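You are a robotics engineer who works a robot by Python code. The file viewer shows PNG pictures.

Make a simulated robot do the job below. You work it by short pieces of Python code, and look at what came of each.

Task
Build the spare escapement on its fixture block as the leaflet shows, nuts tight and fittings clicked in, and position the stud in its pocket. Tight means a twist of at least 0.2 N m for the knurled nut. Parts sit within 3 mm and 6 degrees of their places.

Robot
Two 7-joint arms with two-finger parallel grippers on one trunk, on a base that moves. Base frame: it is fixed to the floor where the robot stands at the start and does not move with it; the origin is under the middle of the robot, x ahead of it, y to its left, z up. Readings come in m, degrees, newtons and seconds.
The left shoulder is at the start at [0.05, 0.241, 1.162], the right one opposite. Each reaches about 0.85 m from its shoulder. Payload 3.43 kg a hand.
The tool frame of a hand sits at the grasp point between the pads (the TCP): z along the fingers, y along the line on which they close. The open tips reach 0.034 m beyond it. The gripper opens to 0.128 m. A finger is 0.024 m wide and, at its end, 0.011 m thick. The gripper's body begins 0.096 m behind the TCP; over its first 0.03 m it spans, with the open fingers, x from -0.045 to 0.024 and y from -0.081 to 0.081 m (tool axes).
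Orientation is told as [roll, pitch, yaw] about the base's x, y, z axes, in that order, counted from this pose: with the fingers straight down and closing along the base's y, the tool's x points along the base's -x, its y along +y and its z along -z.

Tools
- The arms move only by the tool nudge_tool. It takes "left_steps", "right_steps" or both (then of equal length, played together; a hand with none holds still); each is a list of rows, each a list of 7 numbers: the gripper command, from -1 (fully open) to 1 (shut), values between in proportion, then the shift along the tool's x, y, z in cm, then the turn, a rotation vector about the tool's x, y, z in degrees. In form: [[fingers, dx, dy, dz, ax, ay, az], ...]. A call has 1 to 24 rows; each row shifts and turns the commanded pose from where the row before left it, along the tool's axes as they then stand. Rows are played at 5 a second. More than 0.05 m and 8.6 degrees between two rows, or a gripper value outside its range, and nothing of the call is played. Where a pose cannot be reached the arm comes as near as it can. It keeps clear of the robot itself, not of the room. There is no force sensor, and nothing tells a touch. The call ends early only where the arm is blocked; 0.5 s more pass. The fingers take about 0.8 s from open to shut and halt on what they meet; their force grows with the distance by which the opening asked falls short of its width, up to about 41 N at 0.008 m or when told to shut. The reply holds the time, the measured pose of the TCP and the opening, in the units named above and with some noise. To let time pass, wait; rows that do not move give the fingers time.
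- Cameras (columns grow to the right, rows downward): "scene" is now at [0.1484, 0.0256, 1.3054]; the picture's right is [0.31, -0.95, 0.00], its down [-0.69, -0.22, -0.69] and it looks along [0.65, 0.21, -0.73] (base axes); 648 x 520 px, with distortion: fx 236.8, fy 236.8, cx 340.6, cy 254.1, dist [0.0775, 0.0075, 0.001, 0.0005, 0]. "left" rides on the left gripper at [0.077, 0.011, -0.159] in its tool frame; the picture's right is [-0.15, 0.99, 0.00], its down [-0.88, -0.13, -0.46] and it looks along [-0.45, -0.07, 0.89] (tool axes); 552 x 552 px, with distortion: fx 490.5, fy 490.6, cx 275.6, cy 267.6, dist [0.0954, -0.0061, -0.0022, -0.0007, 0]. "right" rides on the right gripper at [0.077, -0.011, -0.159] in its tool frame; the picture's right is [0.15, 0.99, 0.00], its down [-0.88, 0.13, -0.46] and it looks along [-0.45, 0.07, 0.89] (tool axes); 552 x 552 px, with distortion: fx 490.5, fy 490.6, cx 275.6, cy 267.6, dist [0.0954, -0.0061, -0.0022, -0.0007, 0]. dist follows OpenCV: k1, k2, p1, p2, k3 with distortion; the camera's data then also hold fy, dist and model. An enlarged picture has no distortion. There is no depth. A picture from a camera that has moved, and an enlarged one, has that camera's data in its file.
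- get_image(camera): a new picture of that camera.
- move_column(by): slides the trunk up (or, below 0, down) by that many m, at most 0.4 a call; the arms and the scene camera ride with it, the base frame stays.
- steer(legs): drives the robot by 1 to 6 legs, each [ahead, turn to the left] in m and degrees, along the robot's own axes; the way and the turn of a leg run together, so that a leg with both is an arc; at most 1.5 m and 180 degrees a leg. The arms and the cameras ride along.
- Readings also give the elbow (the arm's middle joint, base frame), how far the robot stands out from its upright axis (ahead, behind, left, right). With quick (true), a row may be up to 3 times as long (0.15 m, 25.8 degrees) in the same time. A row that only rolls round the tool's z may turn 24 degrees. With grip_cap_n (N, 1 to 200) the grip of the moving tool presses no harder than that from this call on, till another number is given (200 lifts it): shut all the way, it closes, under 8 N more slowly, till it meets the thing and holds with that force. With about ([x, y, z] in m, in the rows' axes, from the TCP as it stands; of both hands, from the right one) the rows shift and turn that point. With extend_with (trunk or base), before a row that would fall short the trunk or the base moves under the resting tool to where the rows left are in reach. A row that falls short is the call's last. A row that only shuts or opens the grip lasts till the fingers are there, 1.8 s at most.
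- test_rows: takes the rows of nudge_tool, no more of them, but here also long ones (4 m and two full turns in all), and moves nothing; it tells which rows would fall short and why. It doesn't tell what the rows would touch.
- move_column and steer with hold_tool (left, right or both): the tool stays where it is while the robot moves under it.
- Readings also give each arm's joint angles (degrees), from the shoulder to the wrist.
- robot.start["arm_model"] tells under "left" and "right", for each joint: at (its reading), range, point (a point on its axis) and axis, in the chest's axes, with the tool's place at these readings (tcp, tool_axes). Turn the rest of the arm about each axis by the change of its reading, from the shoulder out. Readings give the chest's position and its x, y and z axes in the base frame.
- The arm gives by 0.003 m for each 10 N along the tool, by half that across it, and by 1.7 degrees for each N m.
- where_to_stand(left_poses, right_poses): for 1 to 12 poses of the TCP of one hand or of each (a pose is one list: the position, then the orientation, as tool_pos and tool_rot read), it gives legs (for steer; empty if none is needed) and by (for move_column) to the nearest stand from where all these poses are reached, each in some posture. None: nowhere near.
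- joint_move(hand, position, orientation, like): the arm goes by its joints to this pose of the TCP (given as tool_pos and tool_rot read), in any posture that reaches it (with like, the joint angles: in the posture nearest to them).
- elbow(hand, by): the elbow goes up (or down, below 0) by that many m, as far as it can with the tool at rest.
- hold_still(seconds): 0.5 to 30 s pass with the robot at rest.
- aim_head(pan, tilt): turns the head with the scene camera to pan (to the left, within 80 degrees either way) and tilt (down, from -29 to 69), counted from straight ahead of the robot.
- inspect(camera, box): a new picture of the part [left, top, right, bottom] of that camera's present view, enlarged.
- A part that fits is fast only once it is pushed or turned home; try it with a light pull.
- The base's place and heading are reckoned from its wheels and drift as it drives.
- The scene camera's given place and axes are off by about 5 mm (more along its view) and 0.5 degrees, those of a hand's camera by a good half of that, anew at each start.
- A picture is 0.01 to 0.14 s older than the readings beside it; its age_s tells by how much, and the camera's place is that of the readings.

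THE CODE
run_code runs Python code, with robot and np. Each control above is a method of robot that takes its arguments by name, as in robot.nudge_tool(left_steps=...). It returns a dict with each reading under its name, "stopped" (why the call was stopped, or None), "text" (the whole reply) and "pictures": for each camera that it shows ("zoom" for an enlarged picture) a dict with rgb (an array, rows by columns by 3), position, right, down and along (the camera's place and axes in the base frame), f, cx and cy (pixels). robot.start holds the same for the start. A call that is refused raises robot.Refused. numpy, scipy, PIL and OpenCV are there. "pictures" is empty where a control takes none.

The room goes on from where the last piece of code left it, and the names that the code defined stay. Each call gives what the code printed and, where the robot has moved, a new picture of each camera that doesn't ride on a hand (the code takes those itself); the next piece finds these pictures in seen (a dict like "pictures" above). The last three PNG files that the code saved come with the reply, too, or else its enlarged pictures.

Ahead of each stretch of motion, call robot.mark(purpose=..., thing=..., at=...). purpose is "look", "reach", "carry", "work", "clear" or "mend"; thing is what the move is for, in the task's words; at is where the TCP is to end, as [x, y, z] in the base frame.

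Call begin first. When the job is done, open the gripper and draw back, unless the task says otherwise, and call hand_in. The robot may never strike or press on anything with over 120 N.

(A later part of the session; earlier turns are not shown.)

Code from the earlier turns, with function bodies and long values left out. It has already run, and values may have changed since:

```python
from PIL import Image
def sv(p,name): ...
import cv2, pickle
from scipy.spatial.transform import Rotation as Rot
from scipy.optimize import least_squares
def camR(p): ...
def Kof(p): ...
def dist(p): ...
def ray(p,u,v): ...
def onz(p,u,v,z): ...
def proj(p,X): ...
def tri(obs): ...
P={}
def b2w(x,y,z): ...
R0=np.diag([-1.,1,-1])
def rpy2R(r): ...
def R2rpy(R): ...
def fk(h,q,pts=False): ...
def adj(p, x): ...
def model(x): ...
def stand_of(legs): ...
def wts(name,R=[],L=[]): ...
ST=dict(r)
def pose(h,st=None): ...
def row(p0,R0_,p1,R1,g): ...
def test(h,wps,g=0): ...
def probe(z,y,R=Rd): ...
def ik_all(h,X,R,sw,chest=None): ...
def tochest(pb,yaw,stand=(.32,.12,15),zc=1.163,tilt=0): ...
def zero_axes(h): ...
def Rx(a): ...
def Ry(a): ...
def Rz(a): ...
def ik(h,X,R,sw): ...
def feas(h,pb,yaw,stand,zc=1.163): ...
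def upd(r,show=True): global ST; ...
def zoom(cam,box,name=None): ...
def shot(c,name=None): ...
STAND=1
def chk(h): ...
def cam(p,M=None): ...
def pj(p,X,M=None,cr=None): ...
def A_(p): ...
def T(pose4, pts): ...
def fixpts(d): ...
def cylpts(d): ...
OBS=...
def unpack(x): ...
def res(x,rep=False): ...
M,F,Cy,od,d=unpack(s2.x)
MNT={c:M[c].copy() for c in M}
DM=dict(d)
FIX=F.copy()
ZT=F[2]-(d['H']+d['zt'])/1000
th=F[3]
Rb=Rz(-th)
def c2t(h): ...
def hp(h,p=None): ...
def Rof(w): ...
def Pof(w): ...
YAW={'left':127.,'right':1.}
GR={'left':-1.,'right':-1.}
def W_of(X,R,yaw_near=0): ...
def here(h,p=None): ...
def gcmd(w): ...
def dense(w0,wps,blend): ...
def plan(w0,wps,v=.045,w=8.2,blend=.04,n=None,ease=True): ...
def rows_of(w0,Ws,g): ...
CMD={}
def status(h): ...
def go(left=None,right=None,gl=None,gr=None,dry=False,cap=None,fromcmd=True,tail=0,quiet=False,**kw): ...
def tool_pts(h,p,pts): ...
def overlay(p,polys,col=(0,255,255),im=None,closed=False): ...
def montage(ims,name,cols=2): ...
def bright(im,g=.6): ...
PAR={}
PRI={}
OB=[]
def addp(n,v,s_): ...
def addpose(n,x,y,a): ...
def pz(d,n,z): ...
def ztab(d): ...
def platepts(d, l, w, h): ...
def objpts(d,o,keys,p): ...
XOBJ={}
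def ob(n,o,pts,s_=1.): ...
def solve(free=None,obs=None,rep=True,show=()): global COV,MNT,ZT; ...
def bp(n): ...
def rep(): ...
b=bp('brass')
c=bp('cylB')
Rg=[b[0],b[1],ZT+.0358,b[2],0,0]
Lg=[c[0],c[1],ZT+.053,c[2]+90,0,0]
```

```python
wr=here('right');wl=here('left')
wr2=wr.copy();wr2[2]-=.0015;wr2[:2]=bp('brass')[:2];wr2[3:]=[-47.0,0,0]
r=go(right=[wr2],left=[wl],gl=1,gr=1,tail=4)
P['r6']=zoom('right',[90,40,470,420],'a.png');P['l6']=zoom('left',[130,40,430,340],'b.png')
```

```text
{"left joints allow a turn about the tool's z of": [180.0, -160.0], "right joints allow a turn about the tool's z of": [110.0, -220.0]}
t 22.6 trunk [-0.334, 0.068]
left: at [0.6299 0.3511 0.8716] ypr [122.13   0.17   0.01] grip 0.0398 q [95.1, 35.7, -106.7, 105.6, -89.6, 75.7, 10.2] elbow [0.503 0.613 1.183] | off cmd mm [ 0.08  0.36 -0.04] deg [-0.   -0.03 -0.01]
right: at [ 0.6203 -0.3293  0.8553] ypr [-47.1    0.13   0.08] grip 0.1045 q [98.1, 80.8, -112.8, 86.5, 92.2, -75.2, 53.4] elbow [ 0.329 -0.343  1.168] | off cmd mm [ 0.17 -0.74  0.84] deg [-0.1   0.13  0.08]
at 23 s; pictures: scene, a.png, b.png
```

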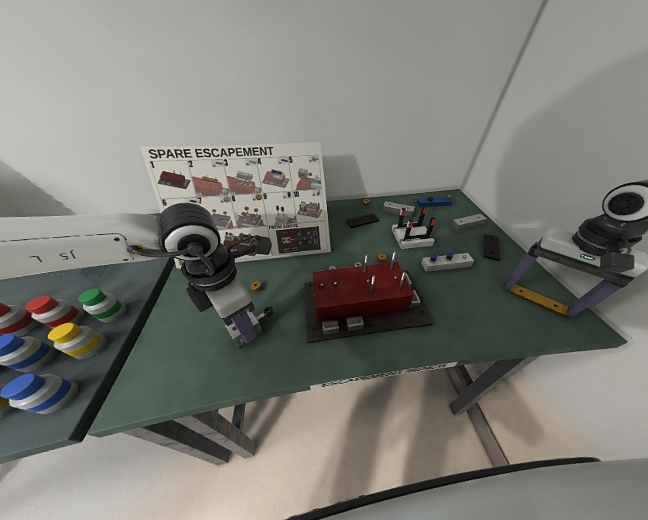

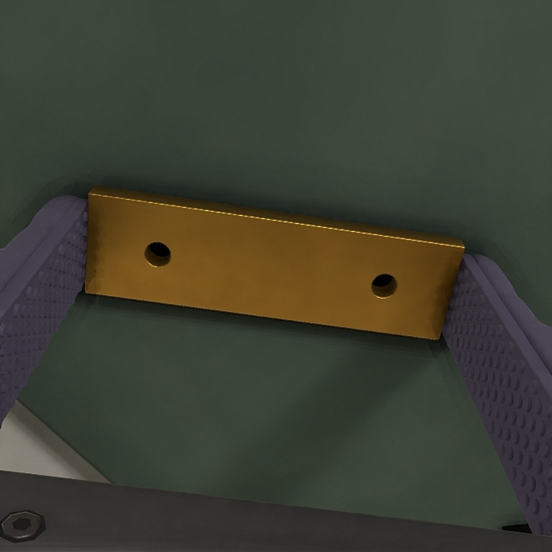

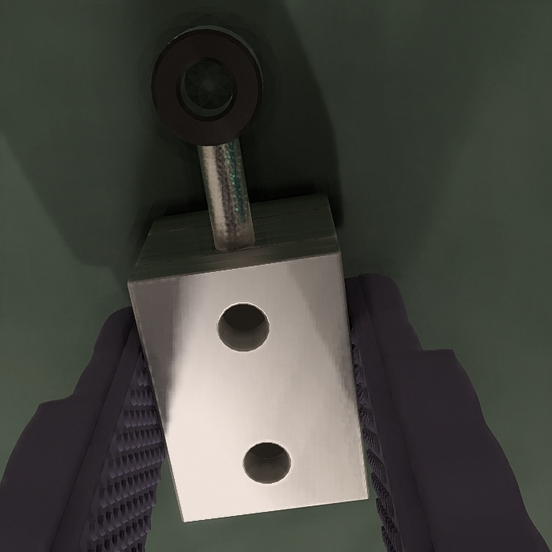

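```python
def fb(x,y,z):  # fixture mm -> bench m
    return Rb@T(pz(PAR,FX,PAR['fz']),[(x,y,z)])[0]
FX='fix1'
_go=go
def go(*a,**k):
    import io,contextlib
    f=io.StringIO()
    with contextlib.redirect_stdout(f): r=_go(*a,**k)
    print('\n'.join(l for l in f.getvalue().splitlines() if 'allow a turn' not in l or 'short' in l));return r
c=fb(0,0,86);wr=here('right');wl=here('left')
Rp=[[wr[0],wr[1]+.01,.96,-42,0,0],[c[0],-.08,1.01,-3,0,0],[c[0],c[1],1.005,0,0,0],[c[0],c[1],c[2],0,0,0]]
Lp=[[wl[0],wl[1],.96,120,0,0],[.51,.42,1.0,95,0,0]]
go(left=Lp,right=Rp,dry=True,v=.035)
robot.mark(purpose='carry',thing='brass strip',at=list(Pof(Rp[-1])))
r=go(left=Lp,right=Rp,v=.035,blend=.05)
P['r7']=zoom('right',[100,20,460,380],'a.png');P['r7f']=shot('right','b.png');P['l7']=zoom('left',[130,40,430,340],'c.png')
```

```text
16 rows every row is in reach
t 26.4 trunk [-0.334, 0.068]
left: at [0.5104 0.4223 1.0008] ypr [95.11 -0.3   0.01] grip 0.0398 q [111.2, 59.8, -95.7, 133.8, -73.5, 91.5, -12.4] elbow [0.402 0.704 1.223] | off cmd mm [0.38 2.31 0.8 ] deg [ 0.11 -0.3   0.01]
right: at [0.6795 0.0412 0.9729] ypr [-0.    0.05  0.19] grip 0.1045 q [106.1, 37.1, -102.9, 96.9, 102.6, -85.4, 59.2] elbow [ 0.51  -0.206  1.229] | off cmd mm [ 1.72 -0.78 -1.14] deg [-0.    0.05  0.19]
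at 26 s; pictures: scene, a.png, b.png, c.png
```

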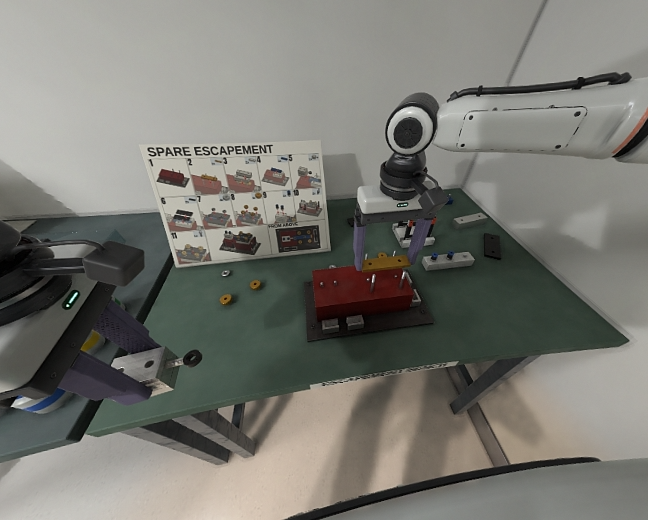

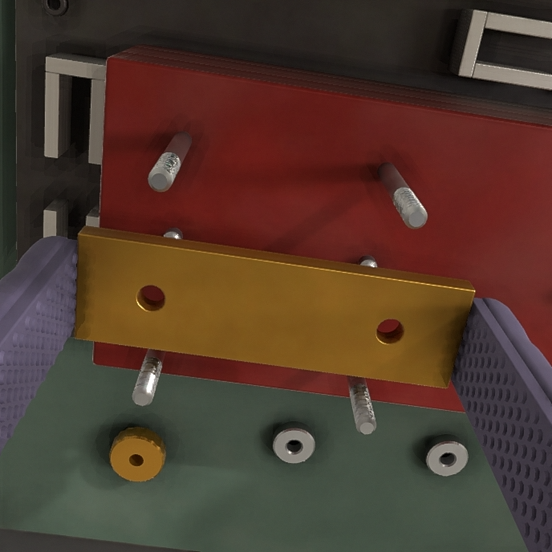

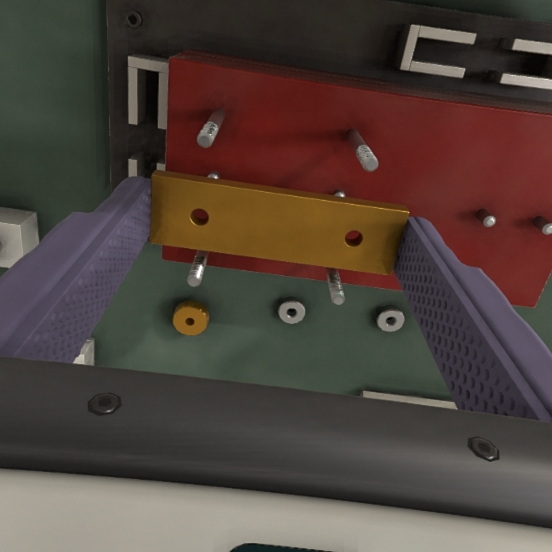

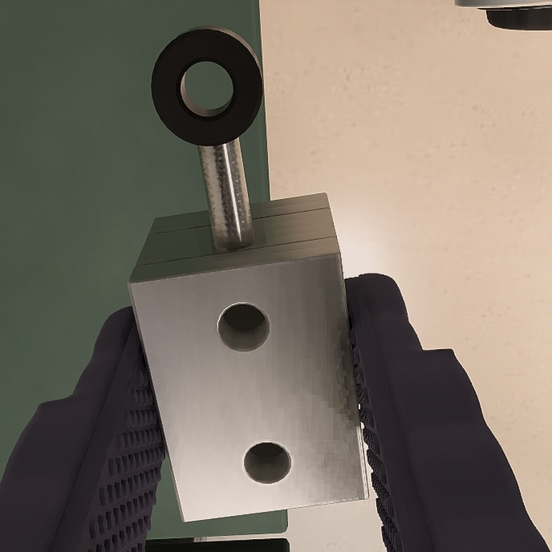

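```python
def zat(c,X,size,name=None):
    p=shot(c);u,v=pj(p,X)[0];Hh,Ww=p['rgb'].shape[:2];a=size/2;b=a*Hh/Ww
    u=np.clip(u,a,Ww-a);v=np.clip(v,b,Hh-b)
    return zoom(c,[u-a,v-b,u+a,v+b],name)
def fw(x,y,z): return Rb.T@fb(x,y,z)
P['r7a']=zoom('right',[160,45,300,185]);P['r7b']=zoom('right',[290,85,430,225]);P['r7c']=zoom('right',[150,195,290,335]);P['r7d']=zoom('right',[420,160,552,292])
ims=[]
for k in ('r7a','r7b','r7c','r7d'):
    t=fixpts(PAR);ims.append(overlay(P[k],[fw(*t[n]) for n in t if not n.startswith('plate')]))
montage(ims,'a.png')
```

```text
at 26 s; pictures: a.png
```

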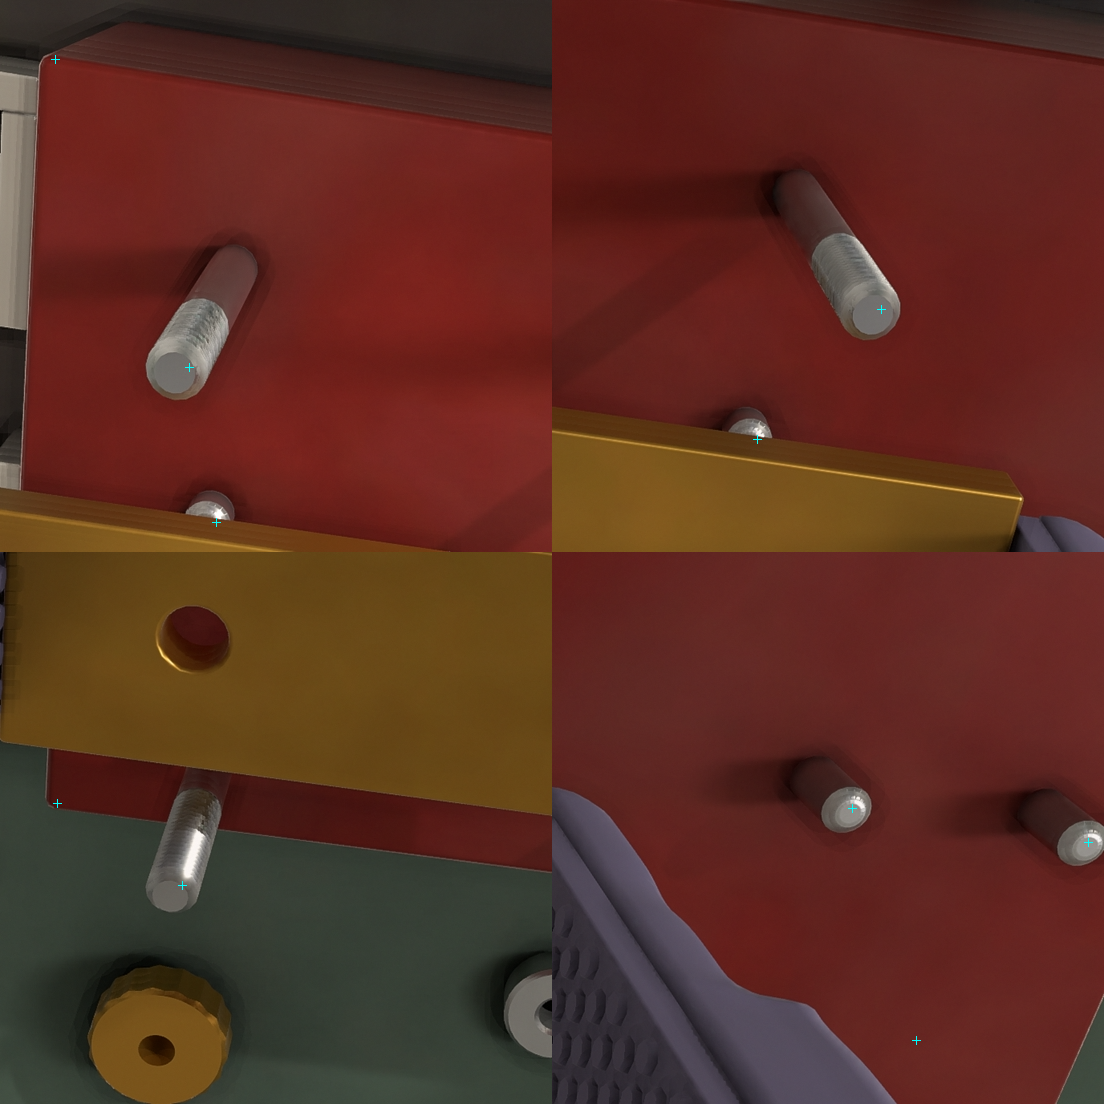

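```python
addp('ht',56,5)
_fixpts=fixpts
def fixpts(d):
    t=_fixpts(d)
    for k in ('FL','FR','BL','BR'): t['top'+k]=t['stud'+k][:2]+(d['ht'],);t['foot'+k]=t['stud'+k][:2]+(0,)
    return t
ob('r7a','fix1',dict(redFR=(41,57),topFR=(175,373)),1.5);ob('r7b','fix1',dict(topFL=(320,315)),1.5)
ob('r7c','fix1',dict(redBR=(46,253),topBR=(169,343)),1.5);ob('r7d','fix1',dict(pin2=(295,262),pin1=(530,295)),1.5)
ob('r7','fix1',dict(topBL=(367,426)),1.)
solve(show=('r7a','r7b','r7c','r7d','r3a','s3a'));rep();print(bp('fix1'))
def inhand(h,p,model,uv,prior,s_rot=(1.,1.,3.),s_z=1.):
    """pose of part in tool frame. model mm (part frame, z up), prior: (t_mm, R)"""
    X0,R=hp(h,p);model=np.array(model,float);uv=np.array(uv,float)
    def f(x):
        Rp=Rot.from_rotvec(np.radians(x[3:])).as_matrix()@prior[1]
        X=(model@Rp.T+x[:3])/1000@R.T+X0
        return np.r_[(pj(p,X)-uv).ravel(),x[3:]/np.array(s_rot),(x[2]-prior[0][2])/s_z]
    r=least_squares(f,np.r_[prior[0],0,0,0]);print('inhand t',r.x[:3],'rot',r.x[3:],'rms',np.sqrt((r.fun[:-4]**2).mean()))
    return r.x[:3],Rot.from_rotvec(np.radians(r.x[3:])).as_matrix()@prior[1]
t=platepts(PAR,PAR['bl'],PAR['bw'],PAR['bh']);o=dict(FR=(79,235),FL=(475,290),BL=(448,387),BR=(76,338),hR=(151,297),hL=(389,331))
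IH=inhand('right',P['r7'],[t[k] for k in o],list(o.values()),(np.array([0,0,35.8]),R0))
def tcp_for(IH,pos_b,yaw_b,near):
    Rp=Rz(th+np.radians(yaw_b));Rt=Rp@IH[1].T
    return W_of(Rb.T@np.array(pos_b)-Rt@IH[0]/1000,Rt,near)
def part_now(h,IH):
    X,R=hp(h);Rp=R@IH[1];F_=pz(PAR,FX,PAR['fz']);Rf=Rz(F_[3])
    return 1000*Rf.T@(X+R@IH[0]/1000-F_[:3]),Rot.from_matrix(Rf.T@Rp).as_euler('ZYX',degrees=True)
print(part_now('right',IH),tcp_for(IH,fb(0,0,0),bp(FX)[2],0))
```

```text
s1 fix1 rms 0.84 {'redFR': [-0.0, 2.8]}
s2c fix1 rms 0.86 {'redBR': [-2.6, -1.4]}
s3a fix1 rms 0.52 {}
r3a fix1 rms 0.93 {'redBL': [-2.9, -0.2], 'studBL': [-2.1, 1.5]}
s2f cylA rms 1.34 {'cBL': [0.9, -4.1]}
s3d cylA rms 1.25 {'cFL': [-0.8, -2.2], 'eye': [-0.7, -2.8]}
s4a cylB rms 1.83 {'cFL': [-2.4, -3.5], 'port1': [2.6, 0.6], 'cFR0': [2.4, 3.8]}
r7a fix1 rms 1.71 {}
r7b fix1 rms 0.66 {}
r7c fix1 rms 1.13 {}
r7d fix1 rms 1.21 {}
scene [0.2866 0.1058 0.114 ] [ 0.9662 -2.0791 -9.6496]
left [ 0.1076 -0.1239  0.0625] [ 2.7197 -1.9572  5.9661]
right [ 0.1075 -0.3311 -0.1778] [ 0.6441  0.2002 -3.4464]
fz 0.8880465697504201 0.0007483605836796774 ZT 0.8197094240049835 {'w': 51.4, 'yl': 157.0, 'yr': 57.2, 'H': 61.0, 'a': 31.0, 'hs': 55.1, 'hd': 5.1, 'hp': 11.3, 'y1': 138.6, 'y2': 108.6, 'sx': 60.9, 'syl': 168.9, 'syr': 87.3, 'hsc': 2.4, 'px': 80.0, 'pyl': 179.0, 'pyr': 102.0, 'cl': 26.7, 'cw': 19.7, 'ch': 44.9, 'cp': 14.9, 'ey': 56.9, 'eh': 35.7, 'zt': 7.4, 's': 32.6, 'bl': 52.4, 'bw': 14.8, 'bh': 6.7, 'fw': 11.8, 'fo': 0.8, 'ht': 56.7}
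[0.6782 0.0415 0.0269]
inhand t [ 0.7369  0.4178 36.2205] rot [-0.5128  0.3431 -0.4638] rms 0.4867232340784228
(array([ 0.5869,  0.2503, 48.6325]), array([0.4376, 0.2934, 0.7001])) [ 0.6788  0.0414  0.9243 -0.4353  0.3452 -0.5115]
at 26 s; pictures: none, as the robot has not moved
```

```python
IH=inhand('right',P['r7'],[t[k] for k in o],list(o.values()),(np.array([0,0,35.8]),R0),s_rot=(.25,.25,3))
w=tcp_for(IH,fb(0,0,7.5),bp(FX)[2],0)
r=go(right=[w],v=.014)
print(part_now('right',IH))
z=zoom('right',[130,120,430,420]);P['r8']=z
t=fixpts(PAR)
def circ(c,r,n=32): return np.array([fw(c[0]+r*np.cos(a),c[1]+r*np.sin(a),c[2]) for a in np.linspace(0,2*np.pi,n+1)])
Image.fromarray(z['rgb']).save('a.png')
Image.fromarray(overlay(z,[circ(t[k],3) for k in ('dowL','dowR')]+[circ(t['top'+k],2) for k in ('FL','FR','BL','BR')])).save('b.png')
```

```text
inhand t [ 0.7203  0.4496 36.1798] rot [-0.0643  0.0351 -0.2961] rms 0.5671421735978457
t 27.5 trunk [-0.334, 0.068]
right: at [0.6788 0.0426 0.9331] ypr [-0.14 -0.14 -0.28] grip 0.1045 q [102.2, 36.5, -105.4, 97.4, 98.7, -81.3, 60.2] elbow [ 0.517 -0.205  1.215] | off cmd mm [-0.15  1.51  1.34] deg [ 0.13 -0.17 -0.22]
(array([-0.2601,  1.3703,  8.8386]), array([ 0.1271,  0.1729, -0.2164]))
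at 27 s; pictures: scene, a.png, b.png
```

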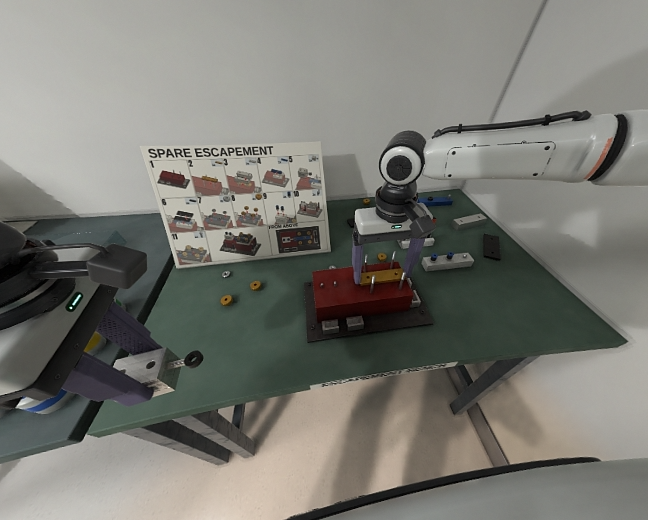

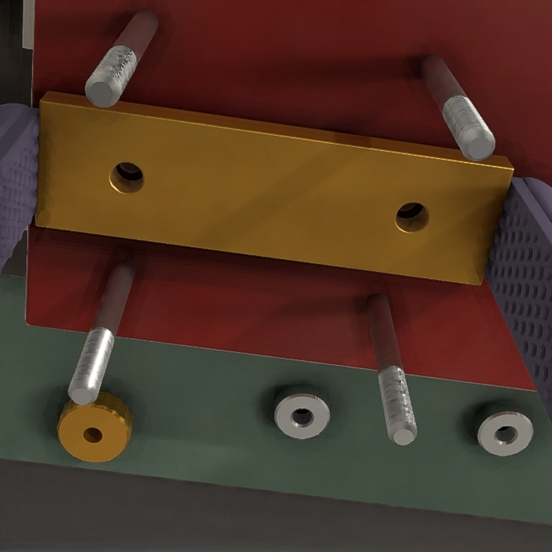

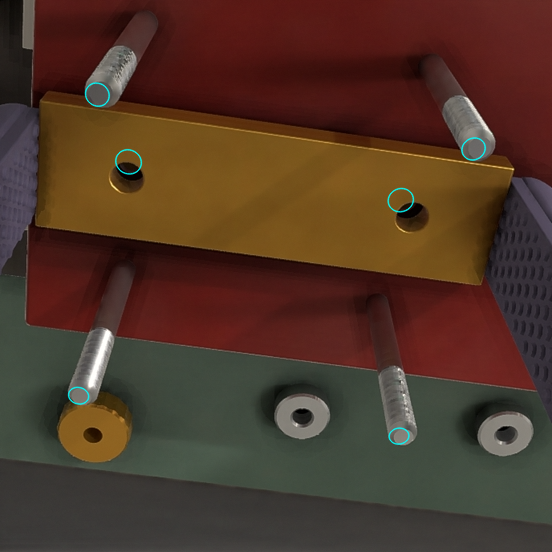

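```python
from scipy import ndimage as ndi
def meas(h):
    a=here(h);b=W_of(*pose(h),YAW[h]);return (a+b)/2
def setpose(p,w):
    Ct,off=c2t(p['cam']);R=Rof(w);p=dict(p);p['position']=Pof(w)+R@off;Rc=Ct@R.T
    p['right'],p['down'],p['along']=Rc;p['_R']=Rc;p.pop('_hp',None);return p
def grads(p,sig=1.2):
    if '_g' not in p:
        im=(p['rgb']/255.)**.6
        p['_g']=np.array([[ndi.gaussian_filter(im[...,c],sig,order=o) for c in range(3)] for o in ((0,1),(1,0))])
    return p['_g']
def ring(c,r,R=np.eye(3),n=48,a0=0,a1=360):
    a=np.radians(np.linspace(a0,a1,n+1));return np.array(c)+np.c_[r*np.cos(a),r*np.sin(a),0*a]@R.T
def seg(a,b,n=16): return np.linspace(a,b,n)
def sil(p,a,b,r,n=16):
    o,_=cam(p);a,b=np.array(a),np.array(b);s_=np.cross(b-a,a-o);s_*=r/np.linalg.norm(s_);return [seg(a+s_,b+s_,n),seg(a-s_,b-s_,n)]
def match(p,curves,anchor,rng=20,cap=.012):
    g=grads(p);U=[];N=[]
    for c in curves:
        uv=pj(p,c);t=np.diff(uv,axis=0);t/=np.linalg.norm(t,axis=1)[:,None]+1e-9;U.append((uv[1:]+uv[:-1])/2);N.append(np.c_[-t[:,1],t[:,0]])
    U=np.concatenate(U);N=np.concatenate(N)
    def score(S):
        q=U[None]+S[:,None];co=[q[...,1],q[...,0]];dn=0;dt=0
        for c in range(3):
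            gx=ndi.map_coordinates(g[0,c],co,order=1);gy=ndi.map_coordinates(g[1,c],co,order=1)
            dn=dn+(gx*N[:,0]+gy*N[:,1])**2;dt=dt+(gx*N[:,1]-gy*N[:,0])**2
        v=np.maximum(np.sqrt(dn)-np.sqrt(dt),0);return np.log1p(v/cap).mean(1)
    def grid(c,r,st): a=np.arange(-r,r+1e-6,st);return c+np.array(np.meshgrid(a,a)).reshape(2,-1).T
    S=grid(np.zeros(2),rng,1. if rng<=25 else 1.5);b=S[score(S).argmax()];S=grid(b,1.5,.25);sc=score(S);b=S[sc.argmax()]
    return pj(p,anchor)[0]+b,sc.max(),b
def look(h,X,size,w=None):
    p=shot(h)
    if h!='scene': w=CMD[h] if w is None else w;p=setpose(p,w)
    u,v=pj(p,X)[0];Hh,Ww=p['rgb'].shape[:2];a=size/2;b=a*Hh/Ww
    u=np.clip(u,a,Ww-a);v=np.clip(v,b,Hh-b);z=zoom(h,[u-a,v-b,u+a,v+b])
    return setpose(z,w) if h!='scene' else z
def thumb(p,curves,uv,b,half=70):
    im=bright(p['rgb'],.7)
    for c in curves:
        for q in (pj(p,c)+b)[::2]: cv2.circle(im,(int(round(q[0]*8)),int(round(q[1]*8))),5,(0,255,255),-1,cv2.LINE_AA,3)
    return cv2.resize(cv2.getRectSubPix(im,(2*half,2*half),(float(uv[0]),float(uv[1]))),(200,200),interpolation=cv2.INTER_CUBIC)
def feat(h,mk,anchor,size=130,rng=22,w=None,half=70):
    p=look(h,anchor,size,w);cs=mk(p);uv,sc,b=match(p,cs,anchor,rng)
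    return dict(p=p,X=np.array(anchor),uv=uv,sc=sc,b=b,th=thumb(p,cs,uv,b,half))
def f_stud(h,k,ln=12,**kw):
    c=np.array(fixpts(PAR)['top'+k],float);X=fw(*c)
    return feat(h,lambda p:[ring(X,.00205)]+sil(p,fw(*(c-[0,0,2.5])),fw(*(c-[0,0,ln])),.003,10),X,**kw)
def relocate(h,fs,w=None,st=1.,sr=.08):
    w=CMD[h] if w is None else w
    def f(x):
        w2=w+x*[.001,.001,.001,1,1,1]
        return np.r_[np.concatenate([(pj(setpose(q['p'],w2),q['X'])[0]-q['uv'])/1.2 for q in fs]),x[:3]/st,x[3:]/sr]
    r=least_squares(f,np.zeros(6),loss='soft_l1');print('relocate',np.round(r.x,2),'res px',np.round(r.fun[:-6]*1.2,1),'scores',[round(q['sc'],2) for q in fs])
    return w+r.x*[.001,.001,.001,1,1,1]
fs=[f_stud('right',k) for k in ('FL','FR','BL','BR')]
w8=relocate('right',fs);montage([q['th'] for q in fs],'a.png',4)
def part_at(w,IH):
    X,R=Pof(w),Rof(w);Rp=R@IH[1];F_=pz(PAR,FX,PAR['fz']);Rf=Rz(F_[3])
    return np.round(1000*Rf.T@(X+R@IH[0]/1000-F_[:3]),2),np.round(Rot.from_matrix(Rf.T@Rp).as_euler('ZYX',degrees=True),2)
print(part_at(w8,IH),meas('right')-CMD['right'])
```

```text
relocate [ 0.53  0.74  0.19  0.11 -0.04 -0.01] res px [ 0.4  0.5 -1.6  0.8  1.  -1.6  0.  -0.3] scores [np.float64(1.5), np.float64(1.4), np.float64(1.78), np.float64(1.58)]
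(array([0.5 , 0.73, 7.69]), array([ 0.11,  0.04, -0.01])) [-0.0006  0.0017  0.0016  0.1498 -0.2535 -0.2266]
at 27 s; pictures: a.png
```

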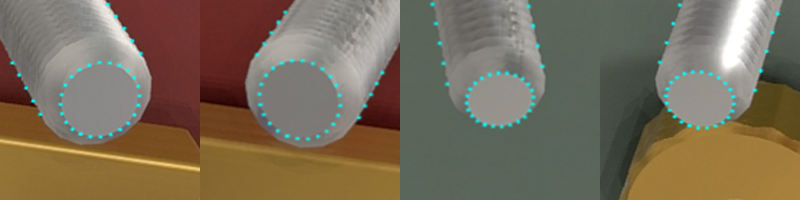

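```python
_go.__defaults__=(None,None,None,None,False,None,True,0,False)
CMD['right']=w8
a=tcp_for(IH,fb(0,0,6.5),bp(FX)[2],0);b=tcp_for(IH,fb(0,0,-.4),bp(FX)[2],0)
r=go(right=[a,b],v=.0025,blend=.001)
fs=[f_stud('right',k) for k in ('FL','FR','BL','BR')]
w=relocate('right',fs);print(part_at(w,IH))
z=zoom('right',[130,120,430,420],'a.png')
```

```text
t 28.6 trunk [-0.334, 0.068]
right: at [0.6788 0.0424 0.9252] ypr [-0.59 -0.13 -0.18] grip 0.1045 q [101.4, 36.6, -105.7, 97.5, 98.1, -80.5, 60.8] elbow [ 0.513 -0.201  1.212] | off cmd mm [-0.12  1.31  1.37] deg [-0.32 -0.16 -0.12]
relocate [ 0.38  0.29  1.15 -0.24 -0.01  0.03] res px [ 0.2  0.7  0.2 -0.1  0.2  0.2 -0.8 -0.8] scores [np.float64(1.33), np.float64(1.35), np.float64(1.72), np.float64(1.57)]
(array([0.37, 0.31, 0.75]), array([-0.24,  0.01,  0.03]))
at 29 s; pictures: scene, a.png
```

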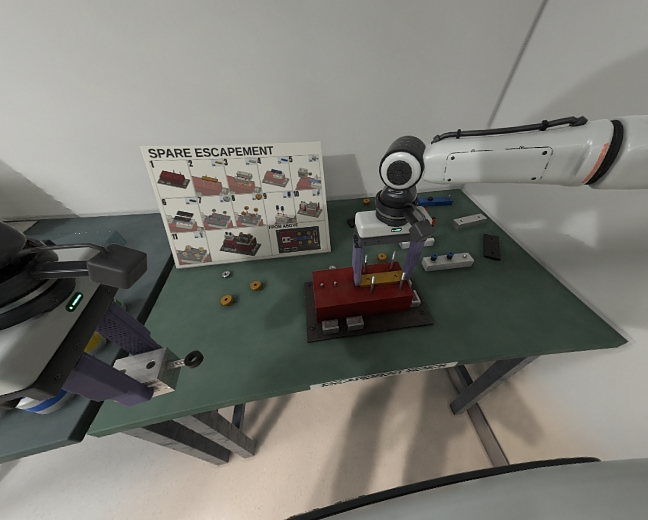

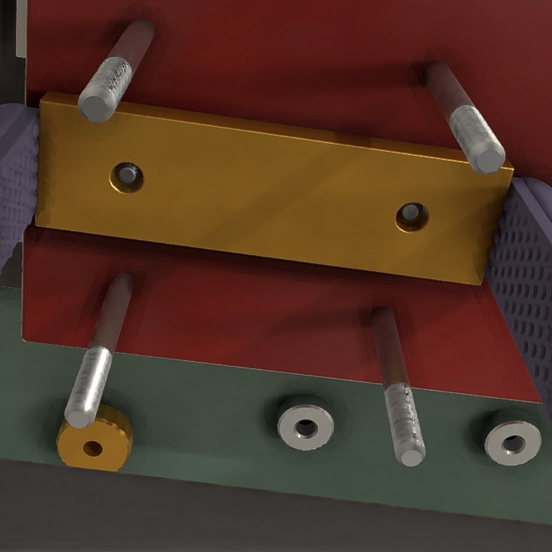

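```python
def grip(h,wd,n=2,cap=None):
    g=1 if wd is None else gcmd(wd);kw={'grip_cap_n':cap} if cap else {}
    r=upd(robot.nudge_tool(**{h+'_steps':[[g,0,0,0,0,0,0]]*n},**kw),False);GR[h]=g
    print(h,'opening',ST[h+'_grip_width'],'t',ST['time_s']);return r
w0=CMD['right'].copy()
robot.mark(purpose='clear',thing='brass strip',at=list(Pof([w0[0],w0[1],1.0])))
grip('right',.128,1)
robot.mark(purpose='reach',thing='first grey guide',at=b2w(.912,-.322,.88))
r=go(right=[[w0[0],w0[1],1.02,0,0,0],[.75,-.30,.985,9,0,0]],v=.04,blend=.04)
P['s9']=zoom('scene',[298,238,438,350],'a.png')
print(Rb@np.array(ST['chest position']))
```

```text
right opening 0.128 t 29.4
t 32.5 trunk [-0.334, 0.068]
right: at [ 0.7493 -0.2999  0.9871] ypr [ 8.68 -0.04  0.05] grip 0.128 q [103.8, 55.0, -103.7, 54.2, 97.8, -92.8, -9.0] elbow [ 0.448 -0.281  1.209] | off cmd mm [-0.66  0.05  2.05] deg [-0.32 -0.04  0.05]
[0.2    0.2003 1.1659]
at 32 s; pictures: scene, a.png
```

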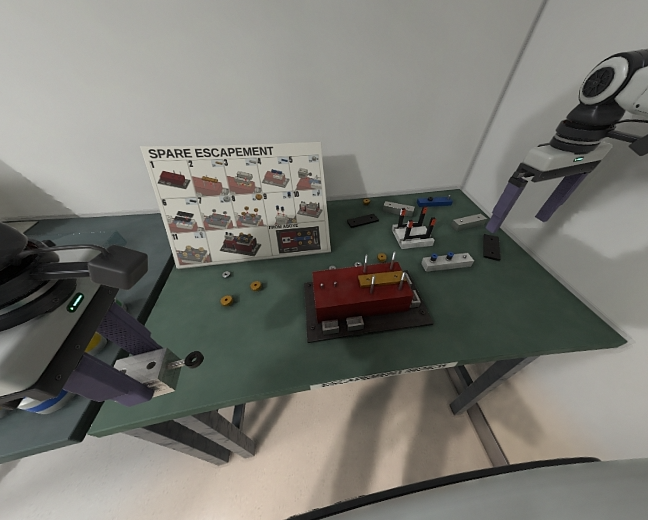

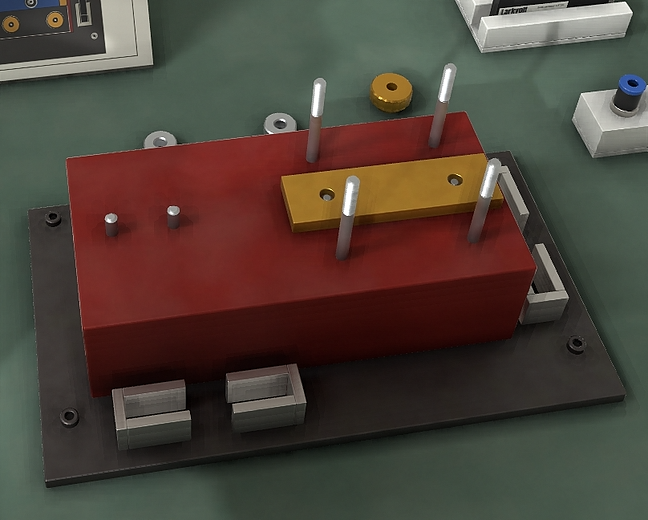

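```python
p=shot('right');P['r9']=p=setpose(p,CMD['right'])
ls=[np.array([b2w(x,y,ZT) for x in np.linspace(.6,1.1,20)]) for y in (-.42,-.44)]
Image.fromarray(overlay(p,ls,im=bright(p['rgb']))).save('a.png')
```

```text
at 32 s; pictures: a.png
```

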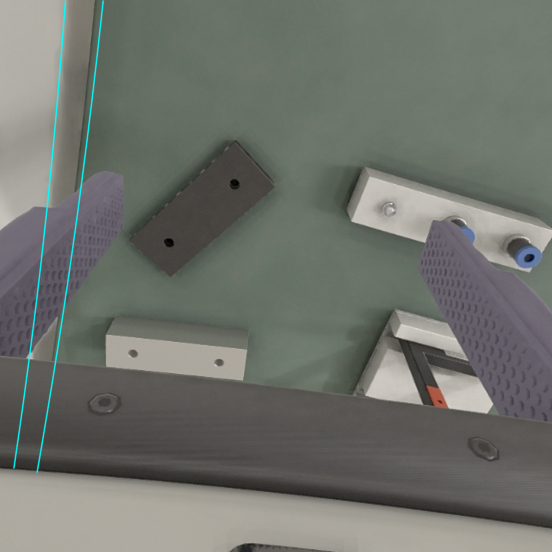

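```python
def chestT():
    Ca=np.array(ST['chest axes']);return np.array(ST['robot x, y, heading'],float),np.array(ST['chest position']),np.degrees(np.arctan2(Ca[0,1],Ca[0,0]))
def drive(legs):
    global STAND
    a=chestT();r=upd(robot.steer(legs=legs),False);b=chestT();print(r['text']);STAND+=1
    for h in ('left','right'): CMD[h]=meas(h);YAW[h]=CMD[h][3]
    print('chest',Rb@b[1],b[2]-np.degrees(th))
drive([[.158,0]])
for h in ('left','right'): status(h)
p=setpose(shot('right'),CMD['right']);P['r10']=p;Image.fromarray(bright(p['rgb'],.8)).save('a.png')
```

```text
time_s: 34.2
left_tool_pos: [0.5386, 0.5841, 1.0006]
left_tool_rot: [0.0, 0.4, 109.5]
left_grip_width: 0.0398
left_joint angles: [110.7, 59.8, -96.0, 134.1, -74.3, 91.0, -12.7]
left_elbow: [0.3592, 0.8288, 1.2239]
right_tool_pos: [0.9538, -0.0523, 0.9876]
right_tool_rot: [-0.1, 0.0, 23.5]
right_grip_width: 0.128
right_joint angles: [103.8, 55.2, -103.8, 54.7, 97.6, -92.7, -8.7]
right_elbow: [0.6611, -0.1093, 1.2074]
trunk travel left (down, up): [-0.336, 0.065]
robot x, y, heading: [0.2947, 0.2889, 16.1]
stands out: [0.584, 0.28, 0.559, 0.594]
chest position: [0.2948, 0.2921, 1.1644]
chest axes: [[0.9609, 0.2771, -0.0004], [-0.2771, 0.9609, 0.0], [0.0004, 0.0001, 1.0]]
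head pan, tilt: [-9.9, 44.9]
chest [0.3603 0.2059 1.1644] 1.0894566013091165
left: at [0.6712 0.4263 1.0018] ypr [94.47 -0.2  -0.11] grip 0.0398 q [110.7, 59.8, -96.0, 134.1, -74.3, 91.0, -12.7] elbow [0.561 0.708 1.224] | off cmd mm [-0.13  0.73  0.58] deg [-0.02  0.1  -0.05]
right: at [ 0.9091 -0.2975  0.9871] ypr [ 8.41  0.06 -0.09] grip 0.128 q [103.8, 55.2, -103.8, 54.7, 97.6, -92.7, -8.7] elbow [ 0.61  -0.277  1.207] | off cmd mm [ 0.67 -0.07 -0.27] deg [-0.05  0.03  0.  ]
at 34 s; pictures: scene, a.png
```

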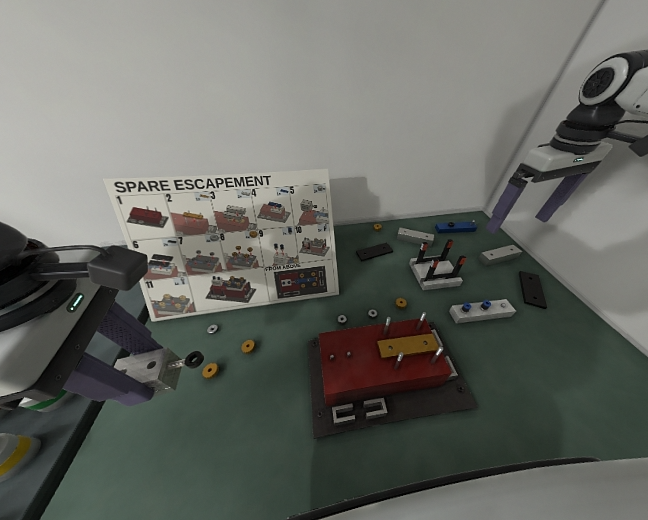

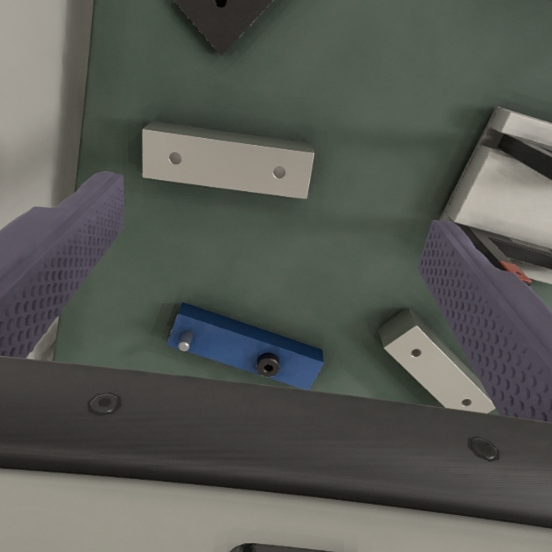

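```python
P['r10a']=setpose(zoom('right',[130,65,330,265]),CMD['right']);P['r10b']=setpose(zoom('right',[150,245,350,445]),CMD['right']);P['r10c']=setpose(zoom('right',[350,280,510,440]),CMD['right'])
montage([bright(P[k]['rgb'],.8) for k in ('r10a','r10b','r10c')],'a.png',3)
P['s10a']=zoom('scene',[300,295,490,447],'b.png');P['s10b']=zoom('scene',[385,200,535,320],'c.png')
```

```text
at 34 s; pictures: a.png, b.png, c.png
```

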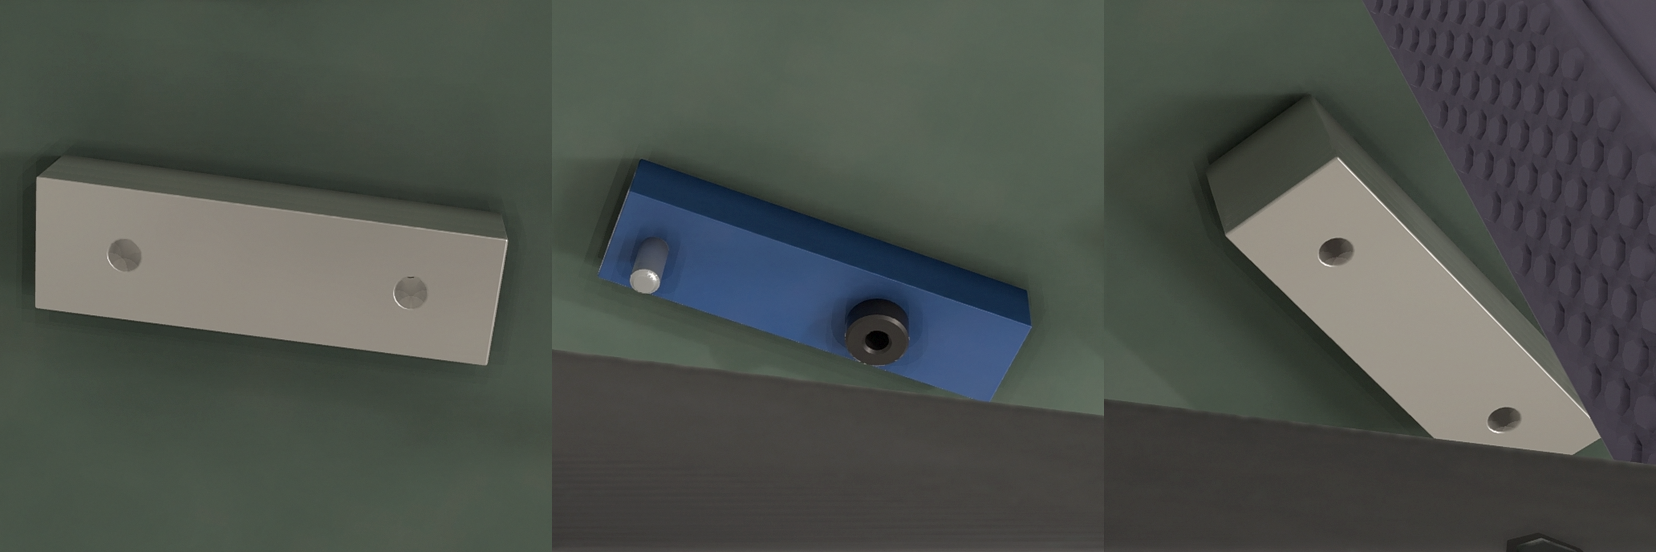

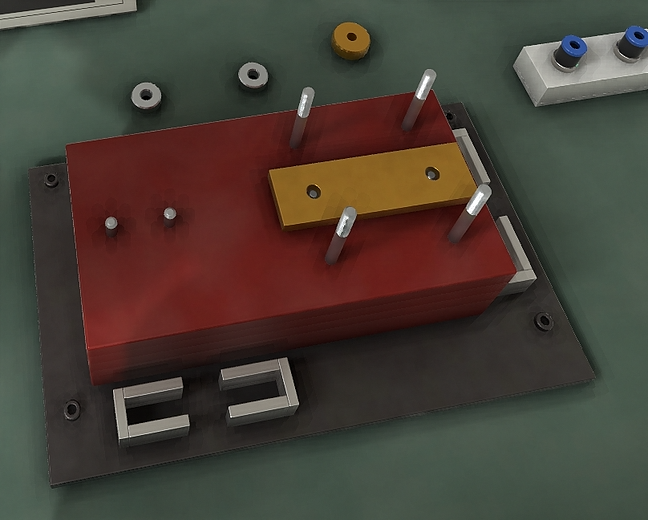

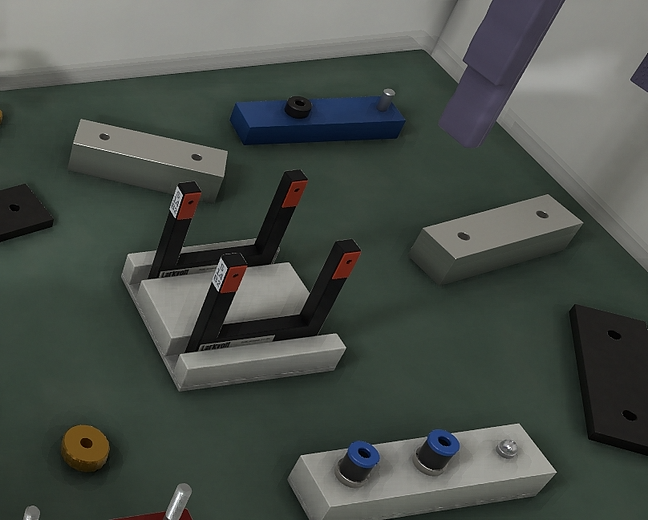

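```python
for k,v,s_ in (('gl',52.5,3),('gw',15,3),('gh',27,6),('ul',59,5),('uw',15,3),('uh',20,6),('upy',47,5),('uph',36,8),('uby',-18,5),('ubh',28,8),('kl',52.5,3),('kw',20,3),('kh',6,2)): addp(k,v,s_)
def addb(n,x,y,a): addpose(n,*(Rb.T@[x,y,0])[:2],th+np.radians(a))
addb('gray1',.912,-.322,9.4);addb('gray2',1.024,-.124,-30);addb('blue',1.043,-.28,165);addb('fix2',.678,.042,0)
def bluepts(d):
    t=platepts(d,d['ul'],d['uw'],d['uh']);t.update(pin=(0,d['upy'],d['uph']),boss=(0,d['uby'],d['ubh']));return t
XOBJ['blue']=lambda d,keys:T(pz(d,'blue',ztab(d)),[bluepts(d)[k] for k in keys])
ob('r10a','gray1',dict(FR=(37,177),FL=(508,239),BL=(487,365),BR=(35,307),FR0=(64,156),FL0=(502,215),hR=(124,255),hL=(410,292)))
ob('s10b','gray1',dict(hL=(463,236),hR=(542,214),FL=(454,260),BL=(424,228),BR=(547,195),FR=(583,223),FL0=(440,285),BL0=(409,254),FR0=(565,249)),1.5)
ob('r10b','blue',dict(BL=(80,193),BR=(480,326),FL=(46,272),BL0=(89,159),BR0=(475,291),pin=(93,281),boss=(325,341)))
ob('s10b','blue',dict(pin=(389,92),boss=(298,102),FR=(237,102),BR=(249,119),BL=(405,120),BR0=(245,145),BL0=(398,138)),1.5)
ob('r10c','gray2',dict(FR=(235,158),BR=(125,236),FR0=(207,95),BR0=(103,167),hR=(232,251),hL=(400,419)),1.3)
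ob('s10b','gray2',dict(hL=(104,137),hR=(196,157),BL=(81,119),FL=(74,141),FR=(224,176),BR=(227,150),FL0=(68,170)),1.5)
ob('s10a','fix2',dict(redFL=(87,349),redFR=(517,272),redBL=(66,145),redBR=(433,90),pin1=(111,222),pin2=(170,213),screwFL=(71,409),screwFR=(544,321),screwBL=(51,179),studFL=(349,213),studFR=(484,190),studBL=(308,93),studBR=(430,75)),1.5)
new=[n for n in PAR if n[:-1] in('gray1','gray2','blue','fix2') or n in('gl','gw','gh','ul','uw','uh','upy','uph','uby','ubh')]
solve(free=new,obs=OB[-7:],show=('r10a','r10b','r10c','s10a','s10b'))
print({k:round(PAR[k],1) for k in new if PRI[k][1]>.35});print([bp(n) for n in('gray1','gray2','blue','fix2')])
FX='fix2'
```

```text
r10a gray1 rms 0.68 {}
s10b gray1 rms 1.29 {}
r10b blue rms 0.94 {'BL': [-1.5, -2.0]}
s10b blue rms 2.38 {'boss': [3.3, -0.6], 'BR': [1.6, 6.8]}
r10c gray2 rms 1.24 {}
s10b gray2 rms 1.05 {}
s10a fix2 rms 0.41 {}
{'gl': 52.5, 'gw': 14.8, 'gh': 24.9, 'ul': 59.8, 'uw': 14.7, 'uh': 16.5, 'upy': 48.1, 'uph': 32.6, 'uby': -18.4, 'ubh': 25.9}
[array([ 0.9214, -0.326 ,  9.4619]), array([  1.035 ,  -0.1257, -29.83  ]), array([  1.0639,  -0.2752, 174.8139]), array([0.681 , 0.0427, 0.1699])]
at 34 s; pictures: none, as the robot has not moved
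```

```python
g=bp('gray1')
robot.mark(purpose='reach',thing='first grey guide',at=list(Pof([g[0],g[1],ZT+.042])))
r=go(right=[[g[0],g[1],ZT+.09,g[2],0,0],[g[0],g[1],ZT+.042,g[2],0,0]],v=.022,blend=.03)
def fitplate(h,pose0,dims,z=None,holes=True,corners=('FL','FR','BL','BR'),rng=25,size=150,w=None,hr=3.6):
    """returns features of a plate's top face; pose0=(X world of bottom centre, R)"""
    X0,R=pose0;l,wd,ht=dims;t=platepts(PAR,l,wd,ht);Wp=lambda v:X0+R@np.array(v,float)/1000;fs=[]
    for k in corners:
        c=np.array(t[k],float);a=c-[np.sign(c[0])*14,0,0];b=c-[0,np.sign(c[1])*14,0]
        q=feat(h,lambda p:[seg(Wp(c),Wp(a)),seg(Wp(c),Wp(b))],Wp(c),size,rng,w);q['m']=c;fs.append(q)
    for k in (('hL','hR') if holes else ()):
        q=feat(h,lambda p:[ring(Wp(t[k]),hr/1000,R)],Wp(t[k]),size,rng,w);q['m']=np.array(t[k],float);fs.append(q)
    return fs
def fitpose(fs,pose0,st=(5,5,1),sr=(.2,.2,3),quiet=False):
    X0,R=pose0
    def mk(x): return X0+x[:3]/1000,Rot.from_rotvec(np.radians(x[3:])).as_matrix()@R
    def f(x):
        X,R2=mk(x);return np.r_[np.concatenate([(pj(q['p'],X+R2@q['m']/1000)[0]-q['uv'])/1.2 for q in fs]),x[:3]/np.array(st),x[3:]/np.array(sr)]
    r=least_squares(f,np.zeros(6),loss='soft_l1')
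    if not quiet: print('fit shift mm(bench)',np.round(Rb@r.x[:3],2),'rot',np.round(Rb@r.x[3:],2),'res',np.round(r.fun[:-6]*1.2,1),'sc',[round(float(q['sc']),1) for q in fs])
    return mk(r.x)
def tabpose(n): return np.array([PAR[n+'x'],PAR[n+'y'],ZT]),Rz(PAR[n+'a'])
def rel(w,pose_): return 1000*Rof(w).T@(pose_[0]-Pof(w)),Rof(w).T@pose_[1]
def absp(w,IH): return Pof(w)+Rof(w)@IH[0]/1000,Rof(w)@IH[1]
GD=(52.5,14.8,24.9)
fs=fitplate('right',tabpose('gray1'),GD);ps=fitpose(fs,tabpose('gray1'));IH=rel(CMD['right'],ps);print(IH[0],Rot.from_matrix(IH[1]@R0).as_rotvec(degrees=True))
montage([q['th'] for q in fs],'a.png',6);z=shot('right','b.png')
```

```text
t 36.3 trunk [-0.336, 0.065]
right: at [ 0.9208 -0.3267  0.861 ] ypr [ 9.57 -0.19  0.07] grip 0.128 q [86.3, 49.7, -100.5, 39.1, 98.9, -80.0, -19.6] elbow [ 0.633 -0.253  1.146] | off cmd mm [-0.55 -0.69 -0.75] deg [ 0.11 -0.19  0.07]
fit shift mm(bench) [-0.94  0.59  1.04] rot [ 0.   -0.1  -0.04] res [-0.2  1.  -0.2  2.   0.2 -0.9  0.  -1.8  0.5 -0.  -0.2 -0.3] sc [2.7, 2.3, 2.6, 2.7, 1.3, 1.2]
[ 0.8321  0.7375 40.9569] [ 0.0153 -0.0996  0.0448]
at 36 s; pictures: scene, a.png, b.png
```

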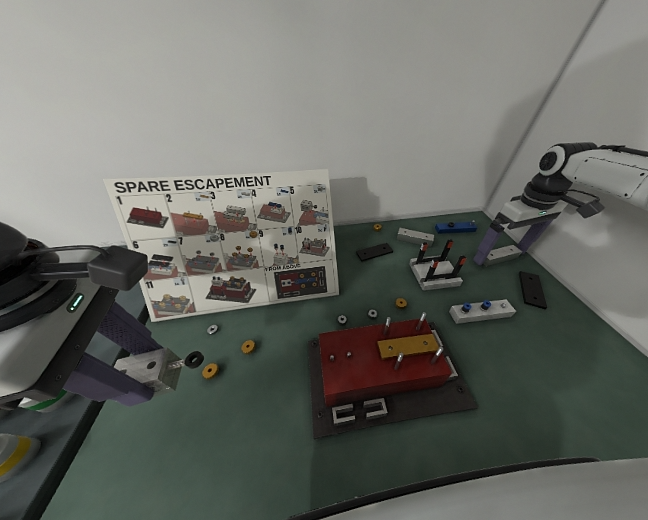

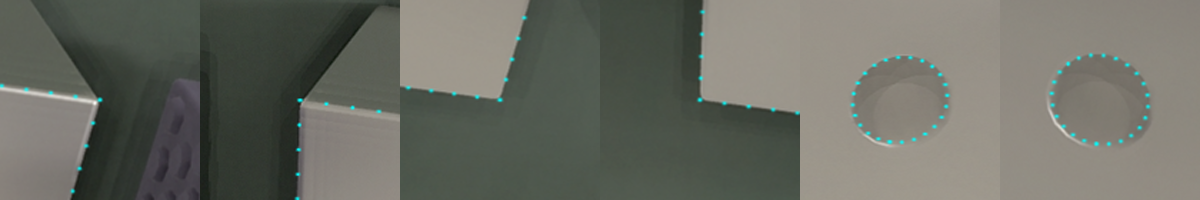

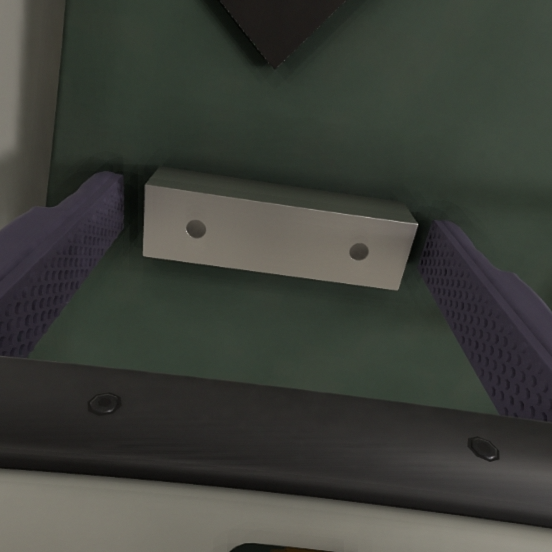

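```python
grip('right',None,2)
IH0=(IH[0]*[1,0,1],IH[1]);w0=CMD['right'].copy()
tg=tcp_for(IH0,fb(-31,0,64),bp(FX)[2],0)
wp=[[w0[0],w0[1],.97,w0[3],0,0],[.70,-.04,1.03,2,0,0],np.r_[tg[:2],1.02,tg[3:]],tg]
go(right=wp,dry=True,v=.04)
robot.mark(purpose='carry',thing='first grey guide',at=list(Pof(tg)))
r=go(right=wp,v=.04,blend=.04)
def f_red(h,k,**kw):
    c=np.array(fixpts(PAR)['red'+k],float);a=c-[np.sign(c[0])*16,0,0];b=c-[0,np.sign(c[1])*16,0]
    return feat(h,lambda p:[seg(fw(*c),fw(*a)),seg(fw(*c),fw(*b))],fw(*c),**kw)
def measure_inhand(h,IH,dims,w=None,**kw):
    w=CMD[h] if w is None else w
    fs=fitplate(h,absp(w,IH),dims,w=w,**kw);ps=fitpose(fs,absp(w,IH),sr=(.3,.3,3));J=rel(w,ps)
    print('in hand',np.round(J[0],2),np.round(Rot.from_matrix(J[1]@IH[1].T).as_rotvec(degrees=True),2));return J,fs
IH,f1=measure_inhand('right',IH0,GD,hr=3.75)
f2=[f_stud('right',k,rng=35) for k in ('BL','BR')]+[f_red('right',k,rng=35) for k in ('FR',)]
w=relocate('right',f2,st=2.5,sr=.15);print(part_at(w,IH))
montage([q['th'] for q in f1+f2],'a.png',6);z=shot('right','b.png')
```

```text
right opening 0.1047 t 37.7
16 rows every row is in reach
t 41.4 trunk [-0.336, 0.065]
right: at [0.6504 0.0405 0.9922] ypr [ 0.17 -0.19 -0.21] grip 0.1047 q [113.5, 50.1, -98.7, 138.1, 107.3, -85.5, 87.0] elbow [ 0.62  -0.26   1.247] | off cmd mm [-0.53 -2.1  -0.8 ] deg [-0.05 -0.1  -0.22]
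fit shift mm(bench) [ 0.1   0.34 -0.56] rot [-0.09 -0.15 -0.04] res [-0.2  1.2  0.1  2.3  0.4 -0.2 -0.1 -1.   0.8 -0.7 -1.  -0.5] sc [2.2, 1.8, 2.3, 2.1, 1.4, 1.6]
in hand [ 0.73  0.34 41.51] [ 0.09 -0.15  0.04]
relocate [-0.84 -1.67 -0.58 -1.21 -0.01  0.1 ] res px [-0.4 -1.1 -1.2  9.5 24.9 -0.4] scores [np.float64(1.91), np.float64(1.87), np.float64(1.87)]
(array([-31.75,  -1.24,  62.86]), array([-1.24, -0.14,  0.  ]))
at 41 s; pictures: scene, a.png, b.png
```

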